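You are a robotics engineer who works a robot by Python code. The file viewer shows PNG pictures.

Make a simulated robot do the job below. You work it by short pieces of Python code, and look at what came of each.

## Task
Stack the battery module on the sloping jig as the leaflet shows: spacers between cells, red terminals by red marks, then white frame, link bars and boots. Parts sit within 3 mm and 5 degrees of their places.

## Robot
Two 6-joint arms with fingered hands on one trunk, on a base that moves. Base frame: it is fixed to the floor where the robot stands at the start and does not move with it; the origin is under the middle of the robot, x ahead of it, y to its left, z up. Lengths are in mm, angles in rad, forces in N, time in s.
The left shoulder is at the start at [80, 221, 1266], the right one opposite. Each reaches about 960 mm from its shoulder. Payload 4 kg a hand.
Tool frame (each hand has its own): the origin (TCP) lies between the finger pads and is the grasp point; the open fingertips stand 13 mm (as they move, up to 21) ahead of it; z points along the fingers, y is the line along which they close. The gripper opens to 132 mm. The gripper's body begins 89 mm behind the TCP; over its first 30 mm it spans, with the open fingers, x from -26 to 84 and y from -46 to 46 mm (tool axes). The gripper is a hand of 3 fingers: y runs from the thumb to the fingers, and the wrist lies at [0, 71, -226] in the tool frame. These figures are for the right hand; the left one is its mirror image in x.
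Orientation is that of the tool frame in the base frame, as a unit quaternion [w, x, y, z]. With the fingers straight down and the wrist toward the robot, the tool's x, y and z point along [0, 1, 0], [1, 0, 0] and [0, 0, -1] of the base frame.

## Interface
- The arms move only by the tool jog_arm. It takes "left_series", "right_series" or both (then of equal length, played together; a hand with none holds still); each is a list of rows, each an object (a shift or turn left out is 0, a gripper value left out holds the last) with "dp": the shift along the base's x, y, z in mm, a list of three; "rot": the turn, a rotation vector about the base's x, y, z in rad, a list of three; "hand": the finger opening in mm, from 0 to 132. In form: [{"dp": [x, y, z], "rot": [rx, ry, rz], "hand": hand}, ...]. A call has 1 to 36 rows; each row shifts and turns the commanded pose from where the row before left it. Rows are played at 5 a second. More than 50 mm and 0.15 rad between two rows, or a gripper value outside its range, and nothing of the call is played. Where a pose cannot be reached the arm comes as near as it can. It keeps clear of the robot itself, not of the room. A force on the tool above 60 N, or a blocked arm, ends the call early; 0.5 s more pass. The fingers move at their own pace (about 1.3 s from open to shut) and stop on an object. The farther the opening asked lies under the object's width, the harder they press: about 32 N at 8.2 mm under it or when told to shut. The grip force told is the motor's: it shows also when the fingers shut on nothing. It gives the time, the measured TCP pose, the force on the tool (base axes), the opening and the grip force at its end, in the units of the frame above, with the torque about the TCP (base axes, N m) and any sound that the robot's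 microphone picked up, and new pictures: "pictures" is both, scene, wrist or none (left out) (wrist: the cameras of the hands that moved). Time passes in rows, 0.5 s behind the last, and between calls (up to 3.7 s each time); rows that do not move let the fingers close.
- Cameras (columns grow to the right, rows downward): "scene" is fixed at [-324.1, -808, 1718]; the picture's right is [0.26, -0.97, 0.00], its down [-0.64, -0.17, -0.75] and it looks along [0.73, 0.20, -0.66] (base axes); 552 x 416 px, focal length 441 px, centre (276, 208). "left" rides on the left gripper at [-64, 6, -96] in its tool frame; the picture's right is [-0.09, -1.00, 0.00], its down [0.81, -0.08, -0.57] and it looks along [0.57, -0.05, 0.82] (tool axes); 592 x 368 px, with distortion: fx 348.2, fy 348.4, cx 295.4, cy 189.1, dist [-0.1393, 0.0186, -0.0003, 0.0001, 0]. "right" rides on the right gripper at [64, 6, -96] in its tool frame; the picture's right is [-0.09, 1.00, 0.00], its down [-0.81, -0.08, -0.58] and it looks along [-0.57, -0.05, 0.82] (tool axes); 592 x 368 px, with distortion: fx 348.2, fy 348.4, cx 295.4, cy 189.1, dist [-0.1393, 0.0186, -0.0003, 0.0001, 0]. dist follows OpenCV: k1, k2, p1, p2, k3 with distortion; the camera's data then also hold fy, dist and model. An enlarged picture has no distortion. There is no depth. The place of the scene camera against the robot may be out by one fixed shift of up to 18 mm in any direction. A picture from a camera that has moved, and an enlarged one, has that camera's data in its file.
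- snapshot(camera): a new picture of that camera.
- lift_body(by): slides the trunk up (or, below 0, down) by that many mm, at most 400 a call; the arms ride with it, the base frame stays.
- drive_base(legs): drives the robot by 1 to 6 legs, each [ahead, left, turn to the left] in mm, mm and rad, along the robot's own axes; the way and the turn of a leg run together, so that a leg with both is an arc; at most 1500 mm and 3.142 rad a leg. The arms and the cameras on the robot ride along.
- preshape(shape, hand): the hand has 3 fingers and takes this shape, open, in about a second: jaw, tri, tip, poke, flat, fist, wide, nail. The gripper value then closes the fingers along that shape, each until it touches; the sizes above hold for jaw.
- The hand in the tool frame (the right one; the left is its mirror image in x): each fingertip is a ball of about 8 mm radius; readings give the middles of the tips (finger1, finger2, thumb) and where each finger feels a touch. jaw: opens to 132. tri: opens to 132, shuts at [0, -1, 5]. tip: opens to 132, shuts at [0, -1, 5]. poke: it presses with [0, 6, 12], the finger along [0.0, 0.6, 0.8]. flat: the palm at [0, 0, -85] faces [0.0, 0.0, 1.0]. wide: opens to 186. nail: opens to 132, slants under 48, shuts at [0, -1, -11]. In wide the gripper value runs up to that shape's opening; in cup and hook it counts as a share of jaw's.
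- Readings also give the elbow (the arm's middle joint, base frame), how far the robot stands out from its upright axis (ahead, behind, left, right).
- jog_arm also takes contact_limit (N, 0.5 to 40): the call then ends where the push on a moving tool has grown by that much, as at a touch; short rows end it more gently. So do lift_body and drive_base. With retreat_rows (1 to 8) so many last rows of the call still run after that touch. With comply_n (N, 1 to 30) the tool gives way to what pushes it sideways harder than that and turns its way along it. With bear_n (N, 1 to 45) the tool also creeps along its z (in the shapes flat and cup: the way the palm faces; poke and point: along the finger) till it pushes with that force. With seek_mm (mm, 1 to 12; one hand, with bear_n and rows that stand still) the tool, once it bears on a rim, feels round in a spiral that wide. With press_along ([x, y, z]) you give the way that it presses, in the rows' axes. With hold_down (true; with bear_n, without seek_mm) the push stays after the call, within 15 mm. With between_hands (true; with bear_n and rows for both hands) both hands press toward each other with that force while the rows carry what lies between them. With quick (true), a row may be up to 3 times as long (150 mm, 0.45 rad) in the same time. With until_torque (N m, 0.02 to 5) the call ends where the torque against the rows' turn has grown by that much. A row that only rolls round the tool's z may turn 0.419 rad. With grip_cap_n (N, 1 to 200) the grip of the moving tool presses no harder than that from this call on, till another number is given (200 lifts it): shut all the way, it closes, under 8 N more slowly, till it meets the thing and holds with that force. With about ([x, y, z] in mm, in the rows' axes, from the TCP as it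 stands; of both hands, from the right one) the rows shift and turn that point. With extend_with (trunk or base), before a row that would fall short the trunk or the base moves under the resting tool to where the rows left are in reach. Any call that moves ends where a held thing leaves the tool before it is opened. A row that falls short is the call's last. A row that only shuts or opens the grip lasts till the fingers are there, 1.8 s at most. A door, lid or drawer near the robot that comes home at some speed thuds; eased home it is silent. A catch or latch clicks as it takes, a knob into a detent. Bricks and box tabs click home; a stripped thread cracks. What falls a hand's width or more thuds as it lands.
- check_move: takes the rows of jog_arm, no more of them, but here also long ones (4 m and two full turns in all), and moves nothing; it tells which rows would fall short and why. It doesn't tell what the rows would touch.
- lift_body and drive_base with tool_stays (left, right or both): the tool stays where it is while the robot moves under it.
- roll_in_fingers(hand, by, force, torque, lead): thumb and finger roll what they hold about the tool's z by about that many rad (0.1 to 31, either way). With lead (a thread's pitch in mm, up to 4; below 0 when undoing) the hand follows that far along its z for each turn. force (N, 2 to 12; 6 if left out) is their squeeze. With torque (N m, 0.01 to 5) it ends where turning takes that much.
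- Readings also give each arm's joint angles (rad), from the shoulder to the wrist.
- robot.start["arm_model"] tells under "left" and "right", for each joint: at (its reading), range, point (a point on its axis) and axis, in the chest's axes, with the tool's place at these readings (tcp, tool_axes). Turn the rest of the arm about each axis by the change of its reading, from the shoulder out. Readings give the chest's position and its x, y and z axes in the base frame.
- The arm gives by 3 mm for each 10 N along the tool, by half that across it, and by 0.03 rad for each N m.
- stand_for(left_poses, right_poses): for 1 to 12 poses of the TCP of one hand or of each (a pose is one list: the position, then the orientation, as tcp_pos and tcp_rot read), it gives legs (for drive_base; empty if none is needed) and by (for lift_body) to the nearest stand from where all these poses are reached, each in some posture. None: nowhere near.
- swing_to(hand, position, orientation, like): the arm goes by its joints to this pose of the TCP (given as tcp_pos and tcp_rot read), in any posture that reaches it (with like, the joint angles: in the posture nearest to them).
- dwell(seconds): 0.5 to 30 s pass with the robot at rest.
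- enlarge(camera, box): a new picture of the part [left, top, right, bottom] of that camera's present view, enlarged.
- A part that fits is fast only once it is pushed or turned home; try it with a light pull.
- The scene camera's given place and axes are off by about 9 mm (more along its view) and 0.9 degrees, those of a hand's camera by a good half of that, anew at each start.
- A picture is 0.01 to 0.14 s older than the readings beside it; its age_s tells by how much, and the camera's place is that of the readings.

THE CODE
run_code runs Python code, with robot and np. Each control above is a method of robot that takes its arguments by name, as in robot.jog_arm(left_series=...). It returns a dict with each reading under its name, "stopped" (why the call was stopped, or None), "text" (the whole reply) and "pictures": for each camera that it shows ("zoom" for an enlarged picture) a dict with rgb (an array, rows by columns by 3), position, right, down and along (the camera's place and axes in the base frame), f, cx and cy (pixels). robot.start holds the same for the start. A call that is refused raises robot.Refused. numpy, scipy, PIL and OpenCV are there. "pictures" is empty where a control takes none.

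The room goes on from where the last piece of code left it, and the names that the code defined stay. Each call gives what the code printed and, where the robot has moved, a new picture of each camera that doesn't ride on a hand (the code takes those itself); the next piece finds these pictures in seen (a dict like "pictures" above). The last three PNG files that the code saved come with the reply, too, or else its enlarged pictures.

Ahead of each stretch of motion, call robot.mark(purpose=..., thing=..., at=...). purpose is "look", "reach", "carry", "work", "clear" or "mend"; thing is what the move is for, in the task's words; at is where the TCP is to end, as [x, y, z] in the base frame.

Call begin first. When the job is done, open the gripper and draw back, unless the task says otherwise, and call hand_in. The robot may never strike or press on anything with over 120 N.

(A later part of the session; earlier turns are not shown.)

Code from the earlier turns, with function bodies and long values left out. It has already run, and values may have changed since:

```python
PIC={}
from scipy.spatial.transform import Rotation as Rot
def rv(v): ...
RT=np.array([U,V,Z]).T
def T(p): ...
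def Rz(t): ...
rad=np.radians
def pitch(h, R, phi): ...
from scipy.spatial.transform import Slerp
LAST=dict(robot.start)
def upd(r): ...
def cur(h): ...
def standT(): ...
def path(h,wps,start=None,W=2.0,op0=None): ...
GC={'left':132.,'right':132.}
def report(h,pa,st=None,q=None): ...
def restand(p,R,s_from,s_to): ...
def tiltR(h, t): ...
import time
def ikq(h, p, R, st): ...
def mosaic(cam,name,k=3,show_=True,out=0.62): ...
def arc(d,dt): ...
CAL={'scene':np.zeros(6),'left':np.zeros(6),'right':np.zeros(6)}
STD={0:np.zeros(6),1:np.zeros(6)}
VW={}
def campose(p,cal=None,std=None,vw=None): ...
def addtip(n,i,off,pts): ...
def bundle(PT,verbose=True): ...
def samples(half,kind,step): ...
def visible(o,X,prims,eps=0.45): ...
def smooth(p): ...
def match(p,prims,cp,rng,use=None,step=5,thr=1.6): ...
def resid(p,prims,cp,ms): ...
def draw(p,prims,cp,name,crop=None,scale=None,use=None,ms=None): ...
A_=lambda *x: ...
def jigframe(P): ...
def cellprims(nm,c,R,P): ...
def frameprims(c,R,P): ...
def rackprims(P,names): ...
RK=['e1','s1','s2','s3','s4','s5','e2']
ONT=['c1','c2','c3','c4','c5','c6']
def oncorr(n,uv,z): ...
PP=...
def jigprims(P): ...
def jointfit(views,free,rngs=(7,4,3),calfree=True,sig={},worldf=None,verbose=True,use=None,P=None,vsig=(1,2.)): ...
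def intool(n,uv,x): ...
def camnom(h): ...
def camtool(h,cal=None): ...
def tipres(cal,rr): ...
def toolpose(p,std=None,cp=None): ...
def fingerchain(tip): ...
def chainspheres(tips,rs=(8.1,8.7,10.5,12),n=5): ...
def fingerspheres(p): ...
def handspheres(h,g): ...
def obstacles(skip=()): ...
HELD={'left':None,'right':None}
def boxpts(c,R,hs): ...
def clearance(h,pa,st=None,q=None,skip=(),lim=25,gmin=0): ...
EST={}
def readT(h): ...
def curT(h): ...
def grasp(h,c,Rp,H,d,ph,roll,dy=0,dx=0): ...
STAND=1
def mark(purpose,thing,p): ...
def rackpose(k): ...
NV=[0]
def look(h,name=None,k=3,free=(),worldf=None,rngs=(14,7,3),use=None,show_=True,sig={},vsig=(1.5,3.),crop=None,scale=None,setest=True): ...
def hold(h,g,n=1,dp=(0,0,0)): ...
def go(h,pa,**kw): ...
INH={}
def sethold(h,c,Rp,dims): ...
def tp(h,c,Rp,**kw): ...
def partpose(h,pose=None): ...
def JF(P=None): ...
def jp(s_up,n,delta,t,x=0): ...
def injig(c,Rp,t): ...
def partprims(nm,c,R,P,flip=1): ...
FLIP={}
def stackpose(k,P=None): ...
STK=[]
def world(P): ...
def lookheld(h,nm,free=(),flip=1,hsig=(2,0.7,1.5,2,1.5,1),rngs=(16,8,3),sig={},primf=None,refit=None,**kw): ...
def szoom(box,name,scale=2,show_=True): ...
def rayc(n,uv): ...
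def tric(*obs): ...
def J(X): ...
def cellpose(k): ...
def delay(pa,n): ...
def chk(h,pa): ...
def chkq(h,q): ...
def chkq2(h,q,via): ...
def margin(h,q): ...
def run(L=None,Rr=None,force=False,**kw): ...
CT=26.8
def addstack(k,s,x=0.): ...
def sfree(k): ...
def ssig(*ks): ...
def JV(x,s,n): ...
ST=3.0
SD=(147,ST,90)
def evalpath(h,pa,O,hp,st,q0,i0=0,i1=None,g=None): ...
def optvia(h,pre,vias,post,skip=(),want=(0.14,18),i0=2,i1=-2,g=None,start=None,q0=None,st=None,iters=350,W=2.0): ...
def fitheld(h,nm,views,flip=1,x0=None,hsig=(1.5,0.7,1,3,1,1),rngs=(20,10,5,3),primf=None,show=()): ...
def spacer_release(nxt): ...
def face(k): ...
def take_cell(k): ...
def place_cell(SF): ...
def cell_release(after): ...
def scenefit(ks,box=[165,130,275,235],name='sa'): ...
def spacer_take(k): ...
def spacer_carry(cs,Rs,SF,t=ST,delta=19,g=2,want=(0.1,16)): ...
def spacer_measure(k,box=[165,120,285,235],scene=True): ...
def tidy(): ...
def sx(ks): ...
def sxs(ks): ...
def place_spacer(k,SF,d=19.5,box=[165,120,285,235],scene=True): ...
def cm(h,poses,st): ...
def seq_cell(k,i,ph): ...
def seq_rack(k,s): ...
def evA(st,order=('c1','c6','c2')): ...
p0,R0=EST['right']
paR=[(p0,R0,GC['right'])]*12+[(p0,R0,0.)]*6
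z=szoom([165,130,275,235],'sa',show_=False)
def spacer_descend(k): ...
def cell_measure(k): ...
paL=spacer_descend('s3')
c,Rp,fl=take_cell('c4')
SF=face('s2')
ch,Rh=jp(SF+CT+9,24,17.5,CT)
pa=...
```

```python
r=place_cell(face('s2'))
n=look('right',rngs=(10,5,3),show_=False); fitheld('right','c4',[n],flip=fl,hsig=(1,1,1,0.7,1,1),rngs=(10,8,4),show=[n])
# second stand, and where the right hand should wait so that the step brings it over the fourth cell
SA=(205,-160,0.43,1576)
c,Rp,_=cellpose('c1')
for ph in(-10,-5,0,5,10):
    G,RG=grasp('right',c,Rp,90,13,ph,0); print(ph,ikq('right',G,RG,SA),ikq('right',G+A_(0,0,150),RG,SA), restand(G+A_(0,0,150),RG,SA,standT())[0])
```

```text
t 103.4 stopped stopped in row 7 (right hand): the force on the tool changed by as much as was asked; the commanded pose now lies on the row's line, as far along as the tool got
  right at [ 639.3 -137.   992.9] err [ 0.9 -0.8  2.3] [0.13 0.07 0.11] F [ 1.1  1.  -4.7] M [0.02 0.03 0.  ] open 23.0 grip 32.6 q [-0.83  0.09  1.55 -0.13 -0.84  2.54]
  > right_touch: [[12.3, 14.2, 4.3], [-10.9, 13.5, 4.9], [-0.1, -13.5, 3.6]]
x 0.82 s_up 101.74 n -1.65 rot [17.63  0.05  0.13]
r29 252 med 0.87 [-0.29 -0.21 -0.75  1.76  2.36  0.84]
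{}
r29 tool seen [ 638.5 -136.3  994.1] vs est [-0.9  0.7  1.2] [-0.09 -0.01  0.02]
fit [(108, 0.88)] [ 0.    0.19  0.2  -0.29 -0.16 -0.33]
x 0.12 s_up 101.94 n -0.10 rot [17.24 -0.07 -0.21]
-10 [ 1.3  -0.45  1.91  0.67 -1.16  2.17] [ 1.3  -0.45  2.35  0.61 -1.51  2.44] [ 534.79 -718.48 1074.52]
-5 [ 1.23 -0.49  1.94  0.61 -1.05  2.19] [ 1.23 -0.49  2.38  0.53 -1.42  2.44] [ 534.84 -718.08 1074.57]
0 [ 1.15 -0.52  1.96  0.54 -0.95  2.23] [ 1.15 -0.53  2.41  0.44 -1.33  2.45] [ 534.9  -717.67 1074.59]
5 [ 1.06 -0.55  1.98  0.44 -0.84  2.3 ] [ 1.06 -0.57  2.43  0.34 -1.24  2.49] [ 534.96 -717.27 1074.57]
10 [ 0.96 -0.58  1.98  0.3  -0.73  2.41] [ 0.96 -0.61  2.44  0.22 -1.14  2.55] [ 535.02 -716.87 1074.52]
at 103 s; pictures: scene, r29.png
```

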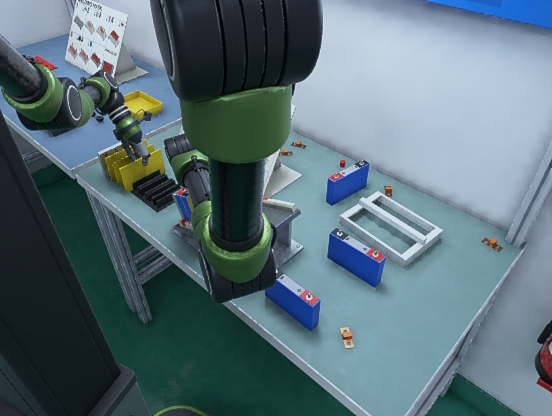

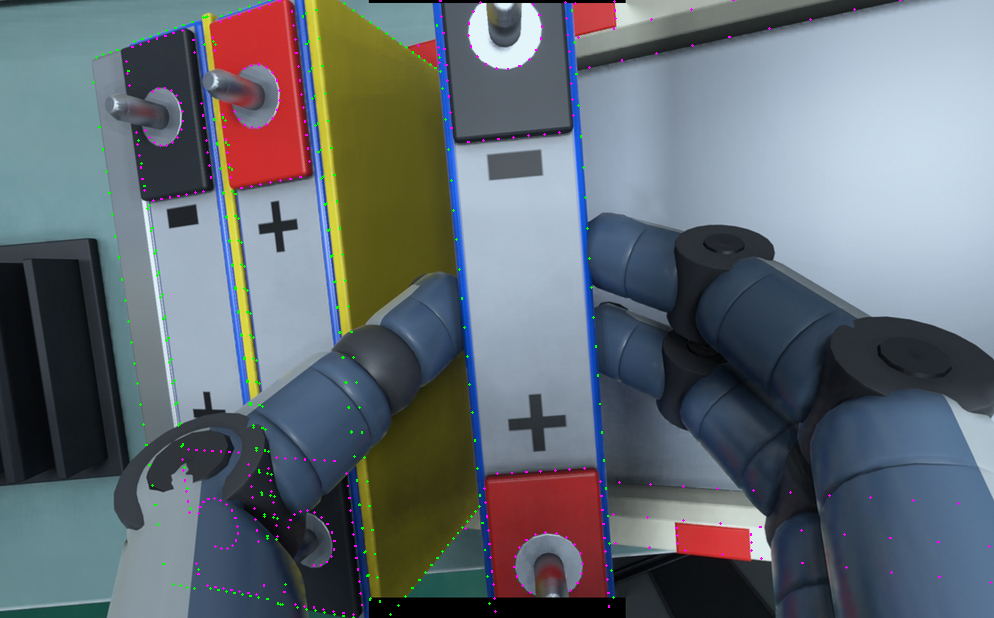

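```python
def seq_c1(st,ph,ab):
    c,Rp,fl=cellpose('c1'); G,RG=grasp('right',c,Rp,90,13,ph,0); P,RP=grasp('right',*jp(131+9,24,17.5,CT),90,13,ph,0); sl=Slerp([0,1],Rot.from_matrix([RG,RP]))
    pa=path('right',[dict(p=G+A_(0,0,30),v=25),dict(p=A_(ab,-460,1030),R=sl(0.15).as_matrix()),dict(p=A_(ab,-390,1100),R=sl(0.5).as_matrix()),dict(p=P+A_(10,-50,50),R=RP),dict(p=P)],start=(G,RG),op0=0.)
    return cm('right',[x[:2] for x in pa],st)
res=[]
for a in range(110,291,30):
    for b in range(-190,41,30):
        for hd in(-0.15,0,0.15,0.3,0.45):
            st=(a,b,hd,1576)
            o=[cm('left',seq_rack(k,s),st) for k,s in(('s4',134),('s5',164),('e2',205))]
            if min(o)<0.05: continue
            c1=max((seq_c1(st,ph,ab),ph,ab) for ph in(-10,0,10,20) for ab in(640,700))
            c6=max((cm('right',seq_cell('c6',4,ph),st),ph) for ph in(10,20,30)); c2=max((cm('right',seq_cell('c2',5,ph),st),ph) for ph in(-10,0,10,20,30))
            res.append((st[:3],np.round(o,2),np.round(c1,2),np.round(c6,2),np.round(c2,2)))
for key in(lambda x:-min(x[1].min(),x[2][0],x[3][0],x[4][0]),lambda x:-min(x[1][0],x[2][0]),lambda x:-min(x[1][1:].min(),x[3][0],x[4][0])):
    res.sort(key=key)
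    for x in res[:5]: print(*x)
    print()
```

```text
(200, -190, 0.45) [0.14 0.12 0.21] [  0.14 -10.   640.  ] [ 0.17 20.  ] [0.2 0. ]
(170, -190, 0.45) [0.18 0.18 0.26] [  0.14 -10.   640.  ] [ 0.11 30.  ] [0.18 0.  ]
(200, -160, 0.45) [0.15 0.13 0.22] [  0.13   0.   700.  ] [ 0.11 20.  ] [0.14 0.  ]
(170, -160, 0.45) [0.2  0.18 0.26] [  0.1   0.  640. ] [ 0.09 30.  ] [ 0.19 10.  ]
(230, -160, 0.45) [0.11 0.09 0.17] [  0.12   0.   700.  ] [ 0.14 10.  ] [0.14 0.  ]

(110, 20, 0) [0.33 0.27 0.35] [  0.33  20.   700.  ] [-1 30] [ 0.16 20.  ]
(110, -10, 0) [0.29 0.24 0.31] [  0.33  20.   640.  ] [-1 30] [ 0.22 20.  ]
(110, 20, -0.15) [0.29 0.23 0.3 ] [  0.36  20.   700.  ] [-1 30] [-1 30]
(110, 20, 0.15) [0.37 0.31 0.3 ] [  0.29  20.   700.  ] [-1 30] [ 0.2 30. ]
(140, 20, 0) [0.31 0.25 0.32] [  0.29  20.   640.  ] [-1 30] [ 0.21 20.  ]

(200, -190, 0.45) [0.14 0.12 0.21] [  0.14 -10.   640.  ] [ 0.17 20.  ] [0.2 0. ]
(170, -190, 0.45) [0.18 0.18 0.26] [  0.14 -10.   640.  ] [ 0.11 30.  ] [0.18 0.  ]
(200, -160, 0.45) [0.15 0.13 0.22] [  0.13   0.   700.  ] [ 0.11 20.  ] [0.14 0.  ]
(200, -130, 0.3) [0.14 0.1  0.18] [  0.07 -10.   700.  ] [ 0.13 30.  ] [ 0.21 10.  ]
(230, -160, 0.45) [0.11 0.09 0.17] [  0.12   0.   700.  ] [ 0.14 10.  ] [0.14 0.  ]
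at 103 s; pictures: none, as the robot has not moved
```

```python
SA=(190,-180,0.45,1576)
RW=Rz(rad(-45))@pitch('right',tiltR('right',0),rad(5)); PW=A_(770,-670,1040)
print(ikq('right',PW,RW,standT()),restand(PW,RW,standT(),SA)[0])
p0,R0=EST['right']; EST['right']=(p0+JV(0,-1.3,0),R0)
paR=cell_release([dict(p=A_(700,-300,1075),g=46),dict(p=PW,R=RW)]); paR=[(p0,R0,0.)]+paR
report('right',paR); clearance('right',paR)
mark('clear','third cell',PW)
r=go('right',paR); addstack('c4',face('s2')+CT/2)
scenefit(['c4'])
```

```text
[ 0.66  0.02  1.84  0.59 -1.48  2.03] [ 788.33 -380.58 1040.3 ]
right rows 25 unreach 0 min margin 0.29 at 22 [ 0.42 -0.12  2.01  0.56 -1.39  2.  ] min q4 1.53 max dq 0.13 elbow z 1199 end [ 0.66  0.02  1.84  0.59 -1.48  2.03]
  hand clear {'c5': (5.8, 4.0, 32), 'c5_tk': (21.1, 2.0, 35), 's2': (3.0, 5.5, 30)}
t 109.5 stopped None
  right at [ 771.5 -670.7 1036. ] err [ 1.5 -0.7 -4. ] [ 0.21 -0.02 -0.15] F [-0.9  0.3 -0.2] M [ 0.04  0.02 -0.02] open 46.2 grip 0.0 q [ 0.67  0.02  1.84  0.6  -1.47  2.02]
sa 133 med 0.42 
{'c4_x': 0.16, 'c4_s': 87.44, 'c4_n': 0.28, 'c4_rx': -0.71, 'c4_ry': 0.03, 'c4_rz': 0.1}
at 109 s; pictures: scene, sa.png
```

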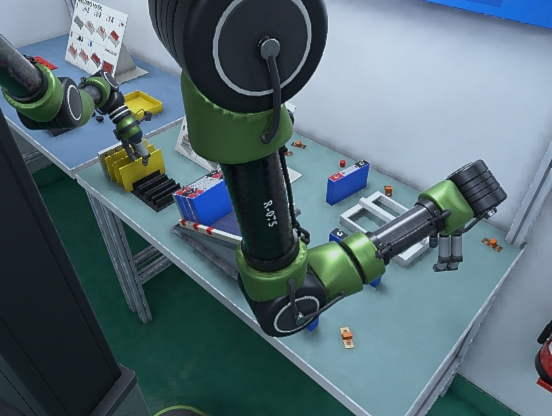

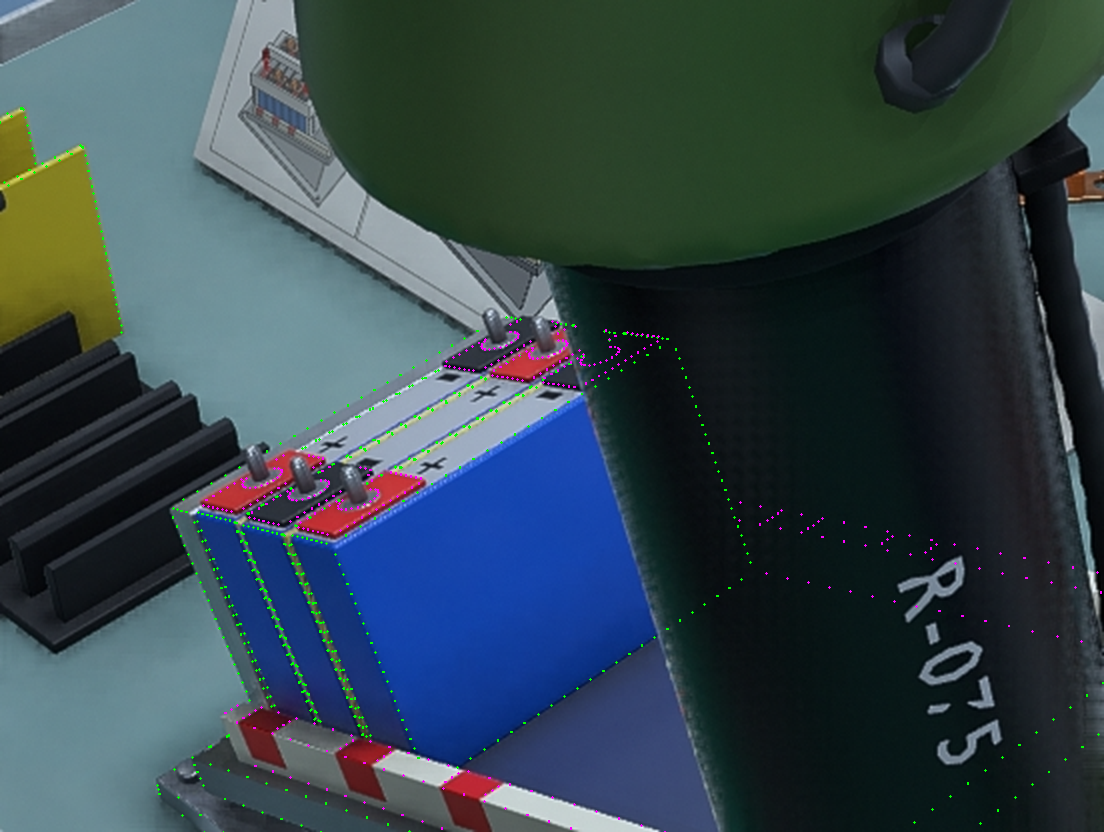

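```python
tidy(); PP['c4_s']=87.0
mark('reach','third spacer',EST['left'][0])
cs,Rs=spacer_take('s3'); SF=face('c4')
paL=spacer_carry(cs,Rs,SF,delta=21)
report('left',paL); clearance('left',paL,gmin=2)
```

```text
l30 104 med 0.42 [ 1.16 -0.71 -0.16 -1.18 -0.18  0.06]
{}
l30 tool seen [619.6 200.1 934.5] vs est [-0.3 -0.9  0. ] [ 0.08 -0.39  0.28]
pinch in part [ 0.3 -3.3 80.6]
t 110.6 stopped None
  left at [620.4 203.7 935.6] err [0.8 0.6 1.1] [ 0.02 -0.17 -0.04] F [0.7 1.2 0.3] M [ 0.06 -0.01  0.01] open 0.0 grip 31.9 q [ 0.54  0.58  0.74  0.53 -1.75  0.66]
  > left_touch: [[-11.7, 1.8, 4.2], [11.3, 0.9, 4.6], [-0.3, -2.2, 3.6]]
opt (np.float64(0.0999896391403261), np.float64(17.0856742232552)) [[ 42.  23. -41.   4.  -3.  14.]
 [ 18.  18.  -5.   0.   5.   0.]]
left rows 19 unreach 0 min margin 0.10 at 4 [ 0.52  0.49  1.07  0.58 -1.91  0.81] min q4 0.71 max dq 0.20 elbow z 1204 end [-0.15  0.05  1.76  0.69 -1.74  1.52]
  hand clear {'s4': (1.0, 0.0, 5), 'c4': (23.4, 19.0, 2)}
  part clear {'deck': (23.0, 19.0), 'railn': (7.3, 19.0), 'railbn': (23.0, 19.0), 'railf': (7.3, 19.0), 'railbf': (23.0, 19.0), 'rackbase': (-11.3, 1.0), 'e1': (20.8, 10.5), 'c3': (22.3, 11.0), 'c3_sk': (20.3, 11.0), 's1': (24.0, 11.5), 'c5': (24.1, 11.5), 'c5_sr': (20.7, 12.0), 'c4': (9.6, 19.0), 'c4_tr': (20.2, 13.5), 'c4_sr': (17.1, 13.0), 'c4_tk': (21.9, 14.5), 'c4_sk': (17.9, 13.0), 'table': (6.0, 0.0)}
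at 111 s; pictures: scene, 611_zoom.png, 612_zoom.png, 613_zoom.png
```

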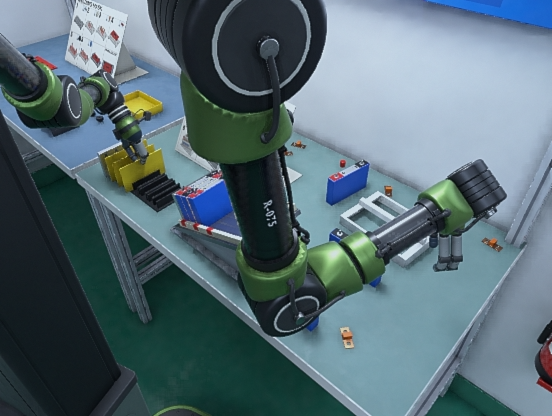

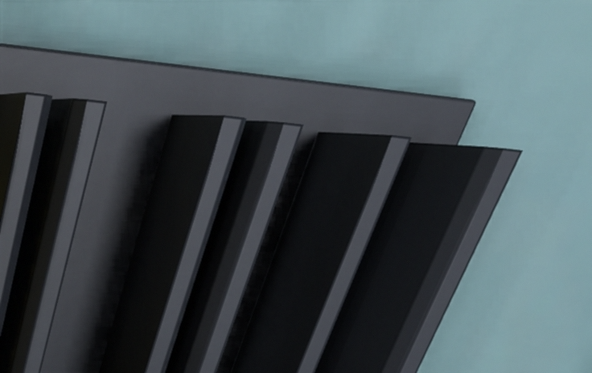

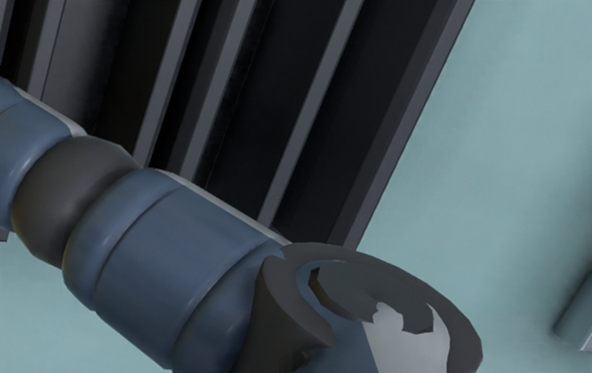

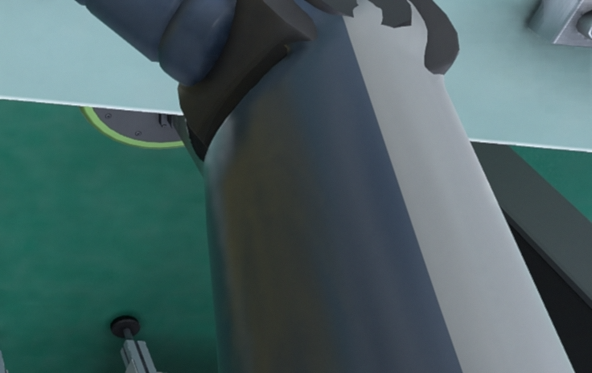

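```python
mark('carry','third spacer',tp('left',*jp(SF+ST,0,19,ST))['p'])
r=run(L=paL)
def spacer_measure(k,box=[165,120,285,235],scene=True):
    n=look('left',show_=False); vs=[n]
    if scene: szoom(box,'sa',show_=False); vs.append('sa')
    fitheld('left',k,vs,x0=(0,0,0.3,-3.5,0.6,-0.2),rngs=(20,14,8,4,3),show=vs); return n
n=spacer_measure('s3')
```

```text
t 115.6 stopped None
  left at [ 641.9 -153.9 1022.8] err [ 0.7  1.7 -1.8] [ 0.04  0.06 -0.11] F [ 0.3 -0.4 -1.6] M [0.03 0.01 0.01] open 0.0 grip 31.4 q [-0.15  0.04  1.77  0.69 -1.74  1.51]
  > left_touch: [[-11.0, 0.4, 4.3], [12.2, 0.5, 3.9], [0.0, -1.6, 3.2]]
l31 139 med 0.85 [ 0.39 -0.61  1.27 -3.48 -4.84  2.9 ]
{}
l31 tool seen [ 640.1 -155.1 1021.3] vs est [-1.5 -0.6 -2.2] [ 0.13  0.26 -0.39]
fit [(77, 0.22), (100, 0.5)] [ 0.38 -0.31  4.03 -4.08  0.17 -0.83]
x -1.45 s_up 117.90 n 21.95 rot [17.05  0.66 -1.12]
at 116 s; pictures: scene, l31.png, sa.png
```

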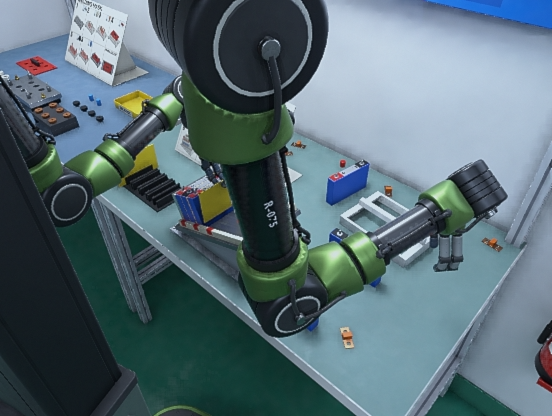

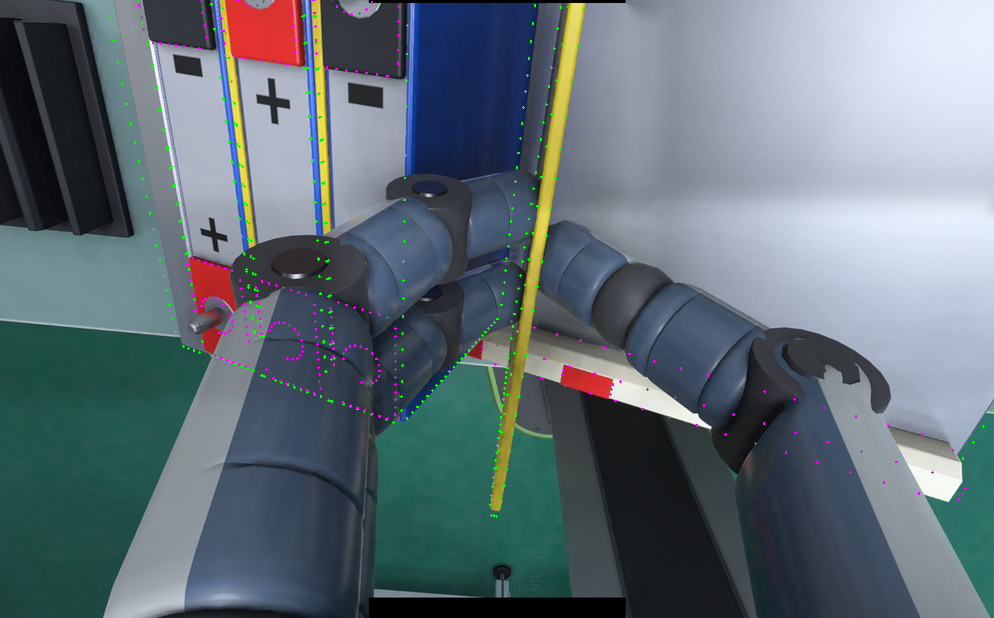

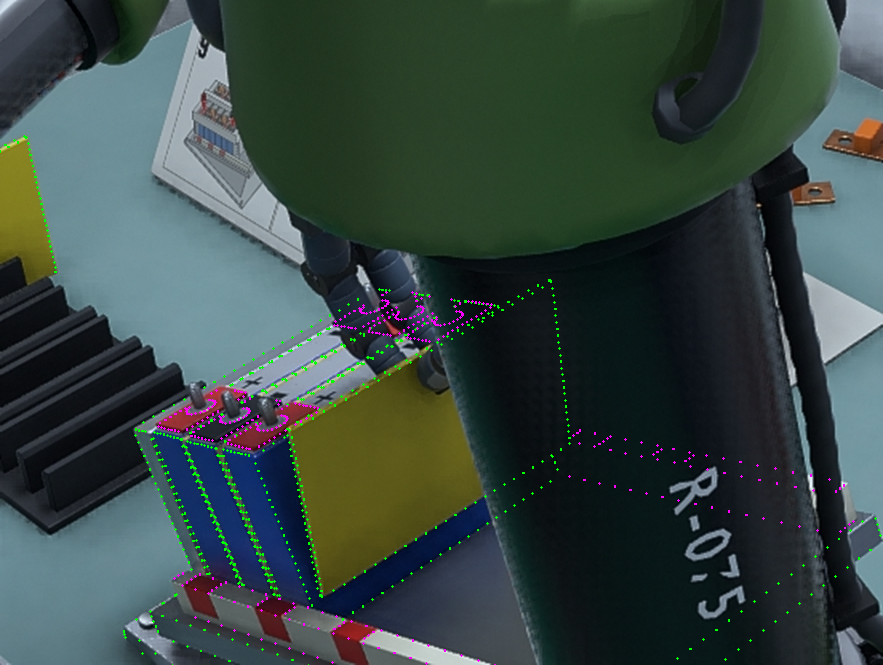

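```python
def cellprims(nm,c,R,P):
    f=lambda x,y,z:c+R@A_(x,y,z); d={nm:(f(0,0,P['c_h']/2),R,A_(P['c_l'],P['c_t'],P['c_h'])/2,'box')}
    for t,sg in(('r',1),('k',-1)):
        d[nm+'_t'+t]=(f(sg*P['t_x'],0,P['c_h']+P['t_h']/2),R,A_(P['t_l'],P['t_w'],P['t_h'])/2,'top')
        d[nm+'_w'+t]=(f(sg*P['w_x'],0,P['c_h']+P['w_h']),R,A_(P['w_r'],P['w_r'],0),'disc')
        d[nm+'_s'+t]=(f(sg*P['w_x'],0,P['c_h']+11),R,A_(3,3,8),'occ')
    z=P['c_h']+P['g_h']
    d[nm+'_gm']=(f(-P['g_x'],0,z),R,A_(P['gm_l'],P['gm_w'],0)/2,'top')
    d[nm+'_gp']=(f(P['g_x'],0,z),R,A_(P['gp_l']/2,P['gp_w']/2,0),'plus')
    return d
_samples=samples; _SC={}
def samples(half,kind,step):
    key=(tuple(np.round(half,0)),kind,step)
    if kind=='plus':
        w=half[1]/half[0]; L=[];D=[]
        for s1 in(-1,1):
            for s2 in(-1,1):
                for t in(0.5,0.8): L+=[(s1*t,s2,1),(s2*w,s1*t/w,1)]; D+=[(1,0,0),(0,1,0)]
            L+=[(s1,0,1),(0,s1/w,1)]; D+=[(0,1,0),(1,0,0)]
        return np.array(L,float),np.array(D,float)
    if key not in _SC: _SC[key]=_samples(half,kind,step)
    return _SC[key]
PP.update(g_h=0.4,g_x=26.,gm_l=4.6,gm_w=10.,gp_l=11.,gp_w=2.2)
p=PIC['r9']; c=A_(PP['c3_a'],PP['c3_b'],PP['zt']); Rc3=Rz(rad(PP['c3_yaw']))
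for uv in((615,217),(662,237),(655,423),(657,470),(631,448),(680,444)): print(((oncorr('r9',uv,PP['zt']+90.3)-c)@Rc3).round(1))
ALLR=['e1','s1','s2','s3','s4','s5','e2']; ALLC=['c1','c2','c3','c4','c5','c6']
def state(n):
    if 'state' in PIC[n]: return PIC[n]['state']
    i=int(n[1:]) if n[0] in 'lr' else 0
    rk=[k for k,t in zip(ALLR,(1,16,24,30,99,99,99)) if i<=t]; on=[k for k,t in zip(ALLC,(99,99,9,23,19,99)) if i<=t]
    stk=[k for k,t in(('e1',6),('c3',13),('s1',20),('c5',23),('s2',27),('c4',30)) if i>=t]
    return rk,on,stk
def worldat(P,n):
    rk,on,stk=state(n)[:3]; d=jigprims(P); d.update(rackprims(P,rk))
    for k in on: d.update(cellprims(k,A_(P[k+'_a'],P[k+'_b'],P['zt']),Rz(rad(P[k+'_yaw'])),P))
    d.update(frameprims(A_(P['f_a'],P['f_b'],P['zt']),Rz(rad(P['f_yaw'])),P))
    for k in stk: d.update(partprims(k,*stackpose(k,P),P,FLIP.get(k,1)))
    return d
```

```text
[-30.6  -5.2  90.3]
[-25.4   5.   90.3]
[17.4  0.4 90.3]
[29.   0.  90.3]
[23.1 -5.8 90.3]
[22.9  5.9 90.3]
at 116 s; pictures: none, as the robot has not moved
```

```python
def cellprims(nm,c,R,P):
    f=lambda x,y,z:c+R@A_(x,y,z); d={nm:(f(0,0,P['c_h']/2),R,A_(P['c_l'],P['c_t'],P['c_h'])/2,'box')}
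    for t,sg in(('r',1),('k',-1)):
        d[nm+'_t'+t]=(f(sg*P['t_x'],0,P['c_h']+P['t_h']/2),R,A_(P['t_l'],P['t_w'],P['t_h'])/2,'top')
        d[nm+'_w'+t]=(f(sg*P['w_x'],0,P['c_h']+P['w_h']),R,A_(P['w_r'],P['w_r'],0),'disc')
        d[nm+'_s'+t]=(f(sg*P['w_x'],0,P['c_h']+11),R,A_(3,3,8),'occ')
    z=P['c_h']+P['g_h']
    d[nm+'_gm']=(f(-P['gm_x'],0,z),R,A_(P['gm_l'],P['gm_w'],0)/2,'top')
    d[nm+'_gp']=(f(P['gp_x'],0,z),R,A_(P['gp_l']/2,P['gp_w']/2,0),'plus')
    return d
PP.pop('g_x'); PP.update(gm_x=28.,gp_x=23.2,gm_l=5.,gm_w=10.2,gp_l=11.6,gp_w=2.3)
def distinct(stk):
    def use(k):
        b=k.split('_')
        if b[0] in stk: return len(b)>1 and b[1][0] in 'wg'
        return True
    return use
def bigfit(views,free,rngs,sig={},cams=('left','right','scene'),stands=(),it=4,usef=None,vsig=(1.,2.),tipw=0.9):
    hv=sorted({PIC[n]['view'] for n in views if PIC[n]['cam']!='scene'}); ng=len(free)+6*len(cams)+6*len(stands)
    x0=np.array([PP[k] for k in free]); sg=np.array([sig.get(k,1.5) for k in free])
    def unpack(x):
        Q=dict(PP); Q.update(zip(free,x[:len(free)])); j=len(free); cal=dict(CAL); std=dict(STD); vw=dict(VW)
        for c in cams: cal[c]=x[j:j+6]; j+=6
        for s in stands: std[s]=x[j:j+6]; j+=6
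        for v in hv: vw[v]=x[j:j+6]; j+=6
        return Q,cal,std,vw
    x=np.concatenate([x0]+[CAL[c] for c in cams]+[STD[s] for s in stands]+[VW.get(v,np.zeros(6)) for v in hv])
    def prior(x):
        Q,cal,std,vw=unpack(x); o=[(x[:len(free)]-x0)/sg]+[cal[c]/([12,12,15,12,12,12] if c=='scene' else [5,5,5,6,6,6]) for c in cams]+[std[s]/[3,3,0.3,0.3,0.3,3] for s in stands]+[vw[v]/np.repeat(vsig,3) for v in hv]
        return np.concatenate(o+[np.concatenate(tipres(cal,8.1))/tipw])
    for ri,rng in enumerate(rngs):
        Q,cal,std,vw=unpack(x)
        MS={n:match(PIC[n],worldat(Q,n),campose(PIC[n],cal,std,vw),rng*min(1,PIC[n]['f']/1000)**0.5,(usef or (lambda n,r:distinct(state(n)[2])))(n,rng)) for n in views}
        def res(x):
            Q,cal,std,vw=unpack(x); cache={}; out=[]
            for n in views:
                key=str(state(n))
                if key not in cache: cache[key]=worldat(Q,n)
                out.append(resid(PIC[n],cache[key],campose(PIC[n],cal,std,vw),MS[n]))
            return out
        e0=res(x); off=np.cumsum([0]+[len(e) for e in e0]); e=np.concatenate(e0); Jm=np.zeros((len(e),len(x)))
        for j in range(ng):
            d=np.zeros(len(x)); d[j]=0.01; Jm[:,j]=(np.concatenate(res(x+d))-e)/0.01
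        for j in range(6):
            d=np.zeros(len(x)); d[ng+j::6]=0.01; de=(np.concatenate(res(x+d))-e)/0.01
            for i,n in enumerate(views):
                if PIC[n]['cam']!='scene': Jm[off[i]:off[i+1],ng+6*hv.index(PIC[n]['view'])+j]=de[off[i]:off[i+1]]
        p0=prior(x); Jp=np.array([(prior(x+0.01*np.eye(len(x))[j])-p0)/0.01 for j in range(len(x))]).T
        dx=np.zeros(len(x)); c=max(1.,rng/4)
        for k in range(12):
            w=1/(1+((e+Jm@dx)/c)**2)/1.6**2
            dx=-np.linalg.solve(Jm.T@(Jm*w[:,None])+Jp.T@Jp,Jm.T@(w*e)+Jp.T@p0)
        x=x+dx
    Q,cal,std,vw=unpack(x); PP.update(Q); CAL.update(cal); STD.update(std); VW.update(vw)
    for n,e in zip(views,res(x)): print(n,len(e),'%.2f'%np.median(np.abs(e)),VW.get(PIC[n]['view'],np.zeros(0)).round(1),end='; ')
    print(); print({k:round(float(PP[k]),2) for k in free}); print(CAL,STD)
tidy()
for n in('l25','l26','l31','r20','r21','r28','r29'): VW[n]=np.zeros(6)+(A_(0.5,0,0.5,0,0,0))
VIEWS=['S6','R0a','R0b','R1','R2','L2','l1','l2','l6','l8','r7','r9','r11','r13','l14','l17','r19','r20','r21','l22','r23','l25','l26','l27','r28','r29','l31']
FREE=['zt','j_a','j_b','j_z','j_yaw','j_slope','d_s0','d_s1','d_w','st_t','st_h','st_w','r_in','r_out','r_inb','r_h','r_s0','r_s1','m_s0','pitch','m_l','jb_b','jb_t','jb_w','jb_l','c_l','c_t','c_h','t_x','t_l','t_w','t_h','w_x','w_r','w_h','g_h','gm_x','gp_x','gm_l','gm_w','gp_l','gp_w','e_t','e_l','e_h','s_l','s_h','rk_z','f_a','f_b','f_yaw']+[k+x for k in ALLC for x in('_a','_b','_yaw')]+[k+x for k in ALLR for x in('_a','_b')]+sx(['c3','c5','c4'])
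# rack and stack share part names: keep their parameters apart
print([k for k in PP if k.startswith('s1')])
t0=time.time(); bigfit(VIEWS,FREE,(12,8,5,3),stands=(1,)); print(time.time()-t0)
```

```text
['s1_a', 's1_b', 's1_yaw', 's1_tilt', 's1_x', 's1_s', 's1_n', 's1_rx', 's1_ry', 's1_rz']
S6 3015 0.33 []; R0a 1336 0.38 [-0.8  0.   0.4 -0.4 -0.2  0.9]; R0b 458 0.44 [-0.8  0.   0.4 -0.4 -0.2  0.9]; R1 683 0.47 [ 0.  -0.7 -0.3 -0.2 -1.9 -0.1]; R2 955 0.44 [-0.5 -0.4  0.8 -0.   0.1  1.4]; L2 453 0.45 [-0.7 -0.5 -1.5  0.2 -0.1 -0.8]; l1 290 0.62 [-0.5  0.1 -1.1 -0.8  1.   1.5]; l2 90 0.65 [ 1.3  0.2 -1.2 -0.2  0.8 -0.8]; l6 74 0.34 [-0.1  0.1  0.3  0.2 -1.  -1.6]; l8 232 0.34 [ 0.7 -0.6 -0.2 -0.8 -0.4  0.1]; r7 621 0.40 [ 0.4  0.2 -0.2  1.7 -2.   2. ]; r9 221 0.60 [-0.5  0.1 -0.5  1.8 -1.3 -0.3]; r11 71 0.41 [ 1.   0.5  0.7 -0.9  0.1 -0.3]; r13 287 0.50 [-0.2 -0.3  1.   0.2  0.1 -1.4]; l14 225 0.70 [ 0.5 -0.1  0.1  0.2  0.6  1.6]; l17 47 0.31 [-0.6  0.3  0.6  0.3  0.2  0.5]; r19 273 0.72 [ 0.   0.4 -0.2 -0.7  1.9  0. ]; r20 79 0.26 [ 0.9  0.4 -0.8 -0.6  1.1  0.5]; r21 57 0.29 [ 0.3  0.6 -0.  -0.1  1.5 -0.1]; l22 163 0.55 [ 0.   0.5  0.3 -1.   0.3  1.3]; r23 329 0.57 [-0.3 -0.2  1.1  0.4 -1.7  1. ]; l25 66 0.38 [ 0.1 -0.6  1.5  0.2  0.1  1.3]; l26 67 0.49 [-0.2 -0.4  1.1  1.  -0.3 -1.2]; l27 131 0.45 [-1.3  0.1  0.1  0.7 -0.  -1.7]; r28 124 0.31 [ 0.8 -0.2  0.2 -0.2  1.4 -0.4]; r29 114 0.45 [-0.5 -1.1 -0.8 -0.5  1.  -0.8]; l31 99 0.26 [-0.8  0.2 -1.1 -0.1 -1.3 -0.8]; 
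{'zt': 842.92, 'j_a': 640.69, 'j_b': -60.77, 'j_z': 876.99, 'j_yaw': 0.19, 'j_slope': 20.91, 'd_s0': -17.23, 'd_s1': 289.1, 'd_w': 94.49, 'st_t': 17.28, 'st_h': 54.55, 'st_w': 59.13, 'r_in': 78.38, 'r_out': 88.56, 'r_inb': 74.41, 'r_h': 17.55, 'r_s0': 5.47, 'r_s1': 284.87, 'm_s0': 27.89, 'pitch': 30.15, 'm_l': 21.82, 'jb_b': -125.42, 'jb_t': 8.91, 'jb_w': 99.59, 'jb_l': 159.18, 'c_l': 146.28, 'c_t': 26.1, 'c_h': 90.02, 't_x': 51.97, 't_l': 38.22, 't_w': 23.13, 't_h': 1.71, 'w_x': 51.95, 'w_r': 6.89, 'w_h': 3.06, 'g_h': 0.89, 'gm_x': 27.96, 'gp_x': 23.04, 'gm_l': 4.77, 'gm_w': 10.22, 'gp_l': 11.68, 'gp_w': 2.12, 'e_t': 12.83, 'e_l': 146.87, 'e_h': 89.55, 's_l': 147.19, 's_h': 90.08, 'rk_z': 6.22, 'f_a': 956.1, 'f_b': -473.21, 'f_yaw': -5.91, 'c1_a': 572.51, 'c1_b': -449.6, 'c1_yaw': -90.96, 'c2_a': 772.02, 'c2_b': -483.77, 'c2_yaw': -89.85, 'c3_a': 662.42, 'c3_b': -684.11, 'c3_yaw': 179.14, 'c4_a': 900.31, 'c4_b': -682.25, 'c4_yaw': -180.0, 'c5_a': 841.14, 'c5_b': -215.11, 'c5_yaw': 1.77, 'c6_a': 1005.11, 'c6_b': -290.64, 'c6_yaw': 171.3, 'e1_a': 620.44, 'e1_b': 83.89, 's1_a': 620.15, 's1_b': 123.23, 's2_a': 620.05, 's2_b': 163.44, 's3_a': 619.93, 's3_b': 203.35, 's4_a': 619.85, 's4_b': 243.45, 's5_a': 619.63, 's5_b': 283.25, 'e2_a': 619.86, 'e2_b': 323.42, 'c3_x': 0.29, 'c3_s': 27.67, 'c3_rz': 0.09, 'c5_x': -0.6, 'c5_s': 57.49, 'c5_rz': 0.04, 'c4_x': -0.17, 'c4_s': 87.34, 'c4_rz': -0.04}
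{'scene': array([  0.48,   1.86,  25.04,   4.81, -12.66,  -2.87]), 'left': array([-8.44,  7.87, -4.16, -5.85,  3.07, -4.15]), 'right': array([-5.69, -3.73,  3.34,  0.94, -0.35, -0.65])} {0: array([0., 0., 0., 0., 0., 0.]), 1: array([-0.16,  0.49,  0.02,  0.03,  0.04,  1.25])}
25.960482835769653
at 116 s; pictures: none, as the robot has not moved
```

```python
def look(h,name=None,k=3,free=(),rngs=(16,8,4),use=None,show_=True,sig={},vsig=(1.2,2.),crop=None,scale=None,setest=True):
    NV[0]+=1; name=name or '%s%d'%(h[0],NV[0]); p=mosaic(h,name,k,show_=False); p.update(view=name,stand=STAND,tips=np.array(LAST[h+'_fingertips']),state=(list(RK),list(ONT),list(STK)))
    jointfit([name],list(free),rngs=rngs,calfree=False,use=use or distinct(list(STK)),sig=sig,vsig=vsig)
    t,R=toolpose(p); print(name,'tool seen',t.round(1),'vs est',(t-EST[h][0]).round(1),np.degrees(Rot.from_matrix(R@EST[h][1].T).as_rotvec()).round(2))
    if setest: EST[h]=(t,R)
    if show_: draw(p,world(PP),campose(p),name,crop,scale)
    return name
def readT(h):
    p,R=cur(h); p,R=T(p),RT.T@R; s=STD[STAND]; Rs=rv(s[3:]/1000); C=A_(700,-200,900); return Rs@(p-C)+C,Rs@R   # the shift STD[:3] is added by the callers
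c0,R0=partpose('left'); EST['left']=toolpose(PIC['l31']); sethold('left',c0+A_(0,0,-1.5),R0,SD)
fitheld('left','s3',['l31','sa'],hsig=(2,1,2,3,1,1),rngs=(20,14,8,4,3),show=['l31','sa'])
print(INH['left'][0])
```

```text
fit [(78, 0.32), (85, 0.14)] [ 0.07  0.12  1.63 -0.1  -0.36  0.28]
x -0.80 s_up 117.84 n 22.25 rot [16.9   0.26 -0.9 ]
[12.43 -8.83 82.77]
at 116 s; pictures: l31.png, sa.png
```

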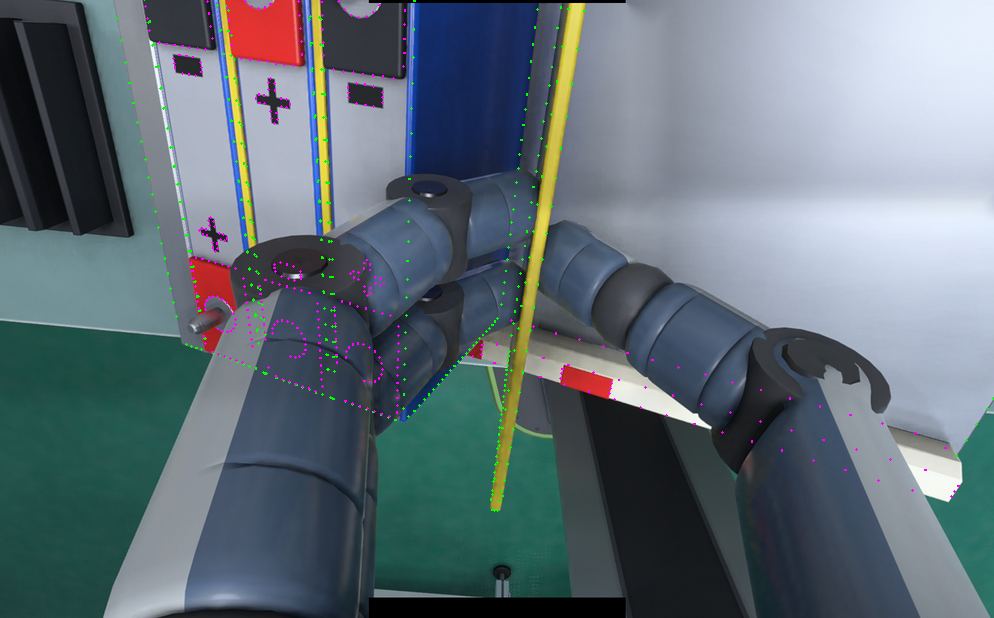

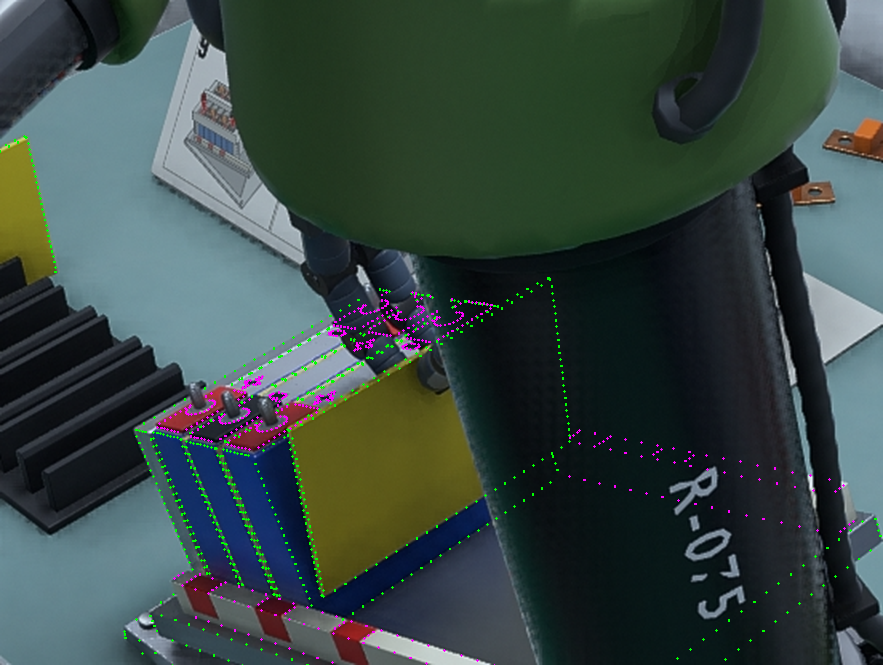

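```python
SF=face('c4')
pa=path('left',[tp('left',*jp(SF+ST,0,21,ST),v=6)],W=0.8); clearance('left',pa,gmin=0,lim=10)
place_spacer('s3',SF,d=21)
```

```text
hand clear {'c4': (3.0, 6.0, 5)}
  part clear {'deck': (0.0, 6.0), 'railn': (4.3, 1.5), 'railbn': (0.9, 6.0), 'railf': (4.9, 6.0), 'railbf': (0.9, 6.0), 'c4': (0.5, 6.0)}
t 118.0 stopped stopped in row 8 (left hand): the force on the tool changed by as much as was asked; the commanded pose now lies on the row's line, as far along as the tool got
  left at [ 641.  -157.2  998.2] err [-0.1 -0.8  2. ] [-0.34 -0.17  0.02] F [ 0.6 -0.5 -0.5] M [-0.02 -0.03  0.07] open 0.0 grip 31.9 q [-0.19  0.03  1.72  0.61 -1.66  1.51]
  > left_touch: [[-11.0, 1.3, 4.3], [12.1, 0.6, 4.1], [-0.1, -1.5, 3.8]]
l32 92 med 0.39 [-0.73 -0.13  0.43 -0.66 -2.3  -0.93]
{}
l32 tool seen [ 640.9 -156.3  998. ] vs est [-0.1  0.9 -0.2] [0.12 0.17 0.06]
fit [(79, 0.25), (82, 0.28)] [-0.02  0.01  0.34  0.36 -0.4  -0.07]
x 0.39 s_up 104.09 n 0.09 rot [21.14 -0.4  -0.06]
at 118 s; pictures: scene, l32.png, sa.png
```

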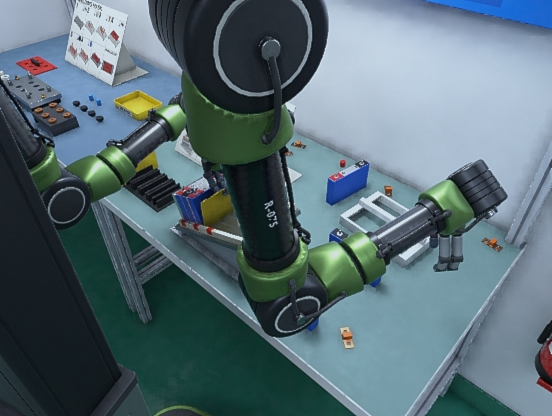

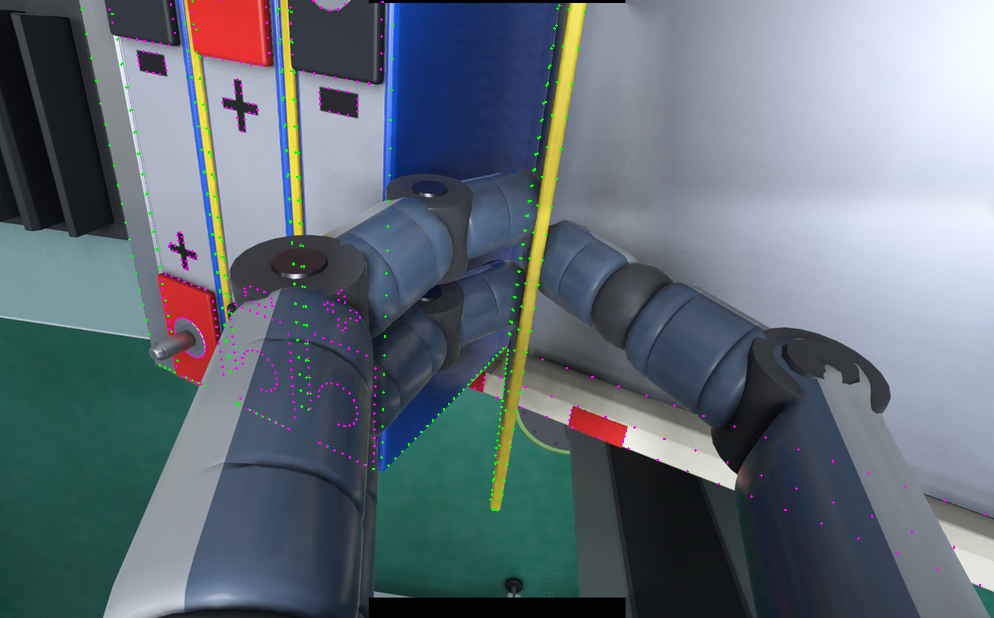

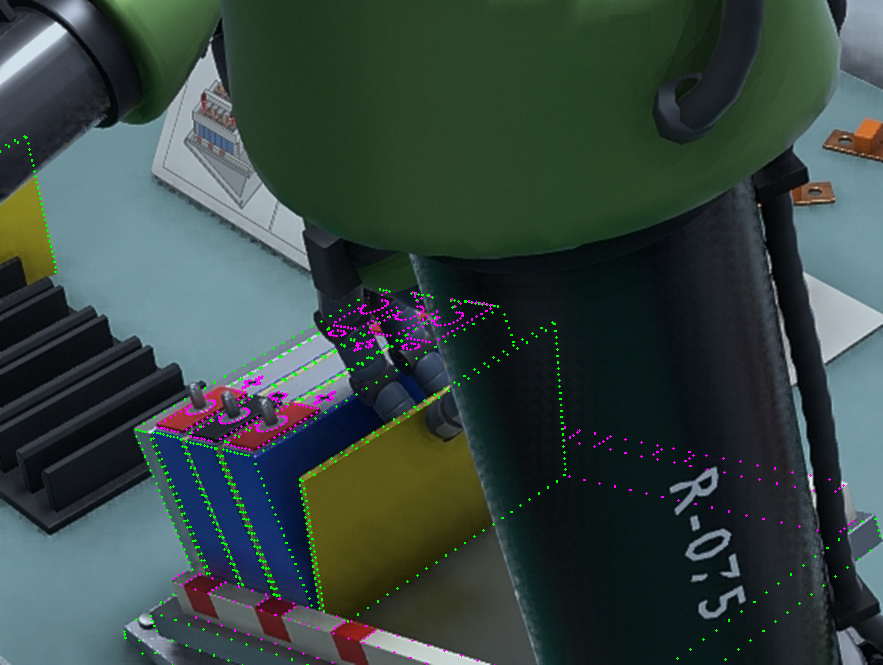

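```python
p0,R0=EST['left']; HELD['left']=None
pw,Rw=restand(A_(630,215,1035),pitch('left',tiltR('left',rad(-4)),rad(16)),SA,standT()); print(pw)
pre=[dict(p=p0+JV(0,-1.5,6),v=5),dict(p=p0+JV(0,-11,17),v=6),dict(p=p0+JV(0,-19,32),v=10),dict(p=p0+JV(0,-24,50),v=25)]
pa=path('left',pre+[dict(p=pw,R=Rw,g=15,v=35)],W=1.3,op0=9.)
pa=[(p0,R0,0.),(p0+JV(0,0.5,1.5),R0,9.),(p0+JV(0,0.5,1.5),R0,9.)]+pa[1:]
report('left',pa); clearance('left',pa,lim=20)
mark('clear','third spacer',pw)
r=go('left',pa); addstack('s3',SF+ST/2)
z=szoom([165,130,275,235],'sa',show_=False)
jointfit(['sa'],sfree('s3'),rngs=(8,4,3),calfree=False,sig=ssig('s3'),use=lambda k:k=='s3'); draw(z,world(PP),campose(z),'sa')
```

```text
[ 699.06  -60.06 1034.2 ]
left rows 12 unreach 0 min margin 0.17 at 12 [ 0.05  0.22  1.57  0.7  -1.84  1.14] min q4 1.57 max dq 0.14 elbow z 1202 end [ 0.05  0.22  1.57  0.7  -1.84  1.14]
  hand clear {'c4': (1.4, 6.0, 0), 'c4_tr': (14.1, 0.0, 5), 'c4_tk': (15.9, 6.0, 15), 'c4_sk': (16.0, 10.5, 30), 'c4_gm': (14.5, 6.5, 15)}
t 120.9 stopped None
  left at [ 698.3  -59.9 1032.9] err [-0.7  0.1 -1.3] [ 0.03 -0.11  0.03] F [ 0.2  0.3 -0.4] M [-0.01  0.   -0.02] open 14.2 grip 0.1 q [ 0.04  0.2   1.59  0.7  -1.84  1.14]
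sa 91 med 0.19 
{'s3_x': -0.15, 's3_s': 101.99, 's3_n': -0.0, 's3_rx': 0.44, 's3_ry': 0.05, 's3_rz': -0.21}
at 121 s; pictures: scene, sa.png
```

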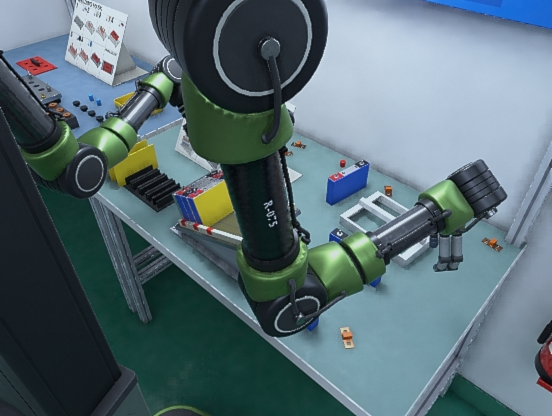

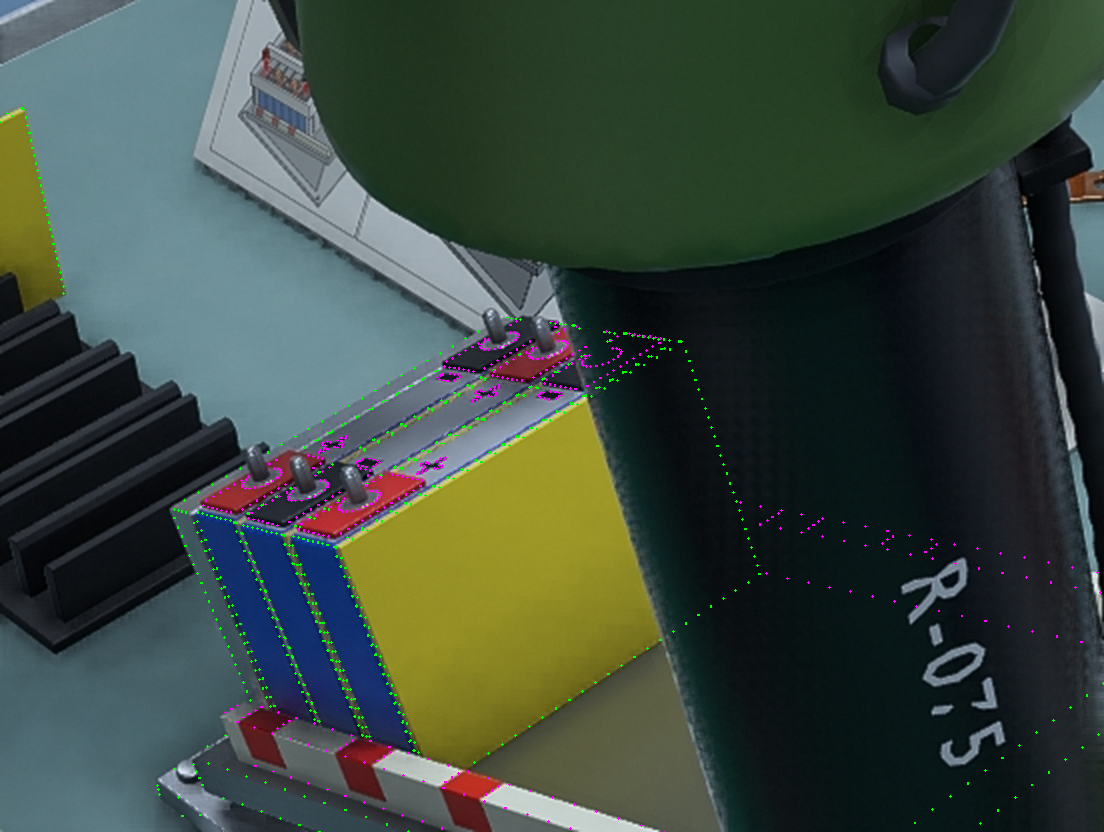

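```python
tidy(); PP['s3_s']=102.2
def drive(S):
    global STAND
    st=standT(); d=Rz(-st[2])@A_(S[0]-st[0],S[1]-st[1],0); leg=arc(d,S[2]-st[2]); print('leg',np.round(leg,2))
    r=upd(robot.drive_base(legs=[leg])); print(r['time_s'],r['stopped'],np.round(standT(),2))
    STD[STAND+1]=STD[STAND].copy(); STAND+=1
    for h in EST: p,R=readT(h); EST[h]=(p+STD[STAND][:3],R); print(h,EST[h][0].round(1))
    return r
c,Rp,_=cellpose('c1'); mark('reach','fourth cell',c+A_(0,0,80))
r=drive(SA)
nl=look('left'); nr=look('right')
```

```text
leg [ 61.01 197.92   0.15]
123.3 None [ 190.09 -180.86    0.45 1576.5 ]
left [ 626.2  218.5 1033.7]
right [ 791.1 -377.7 1035.2]
l33 168 med 0.35 [-1.58 -0.51  0.22 -0.08 -0.48 -0.32]
{}
l33 tool seen [ 625.3  218.2 1033.3] vs est [-1.  -0.4 -0.5] [0.05 0.08 0.01]
r34 351 med 0.70 [-0.49  0.71  0.37  0.44 -0.76 -0.12]
{}
r34 tool seen [ 791.  -375.1 1038.2] vs est [-0.2  2.6  3. ] [ 0.08  0.04 -0.15]
at 123 s; pictures: scene, l33.png, r34.png
```

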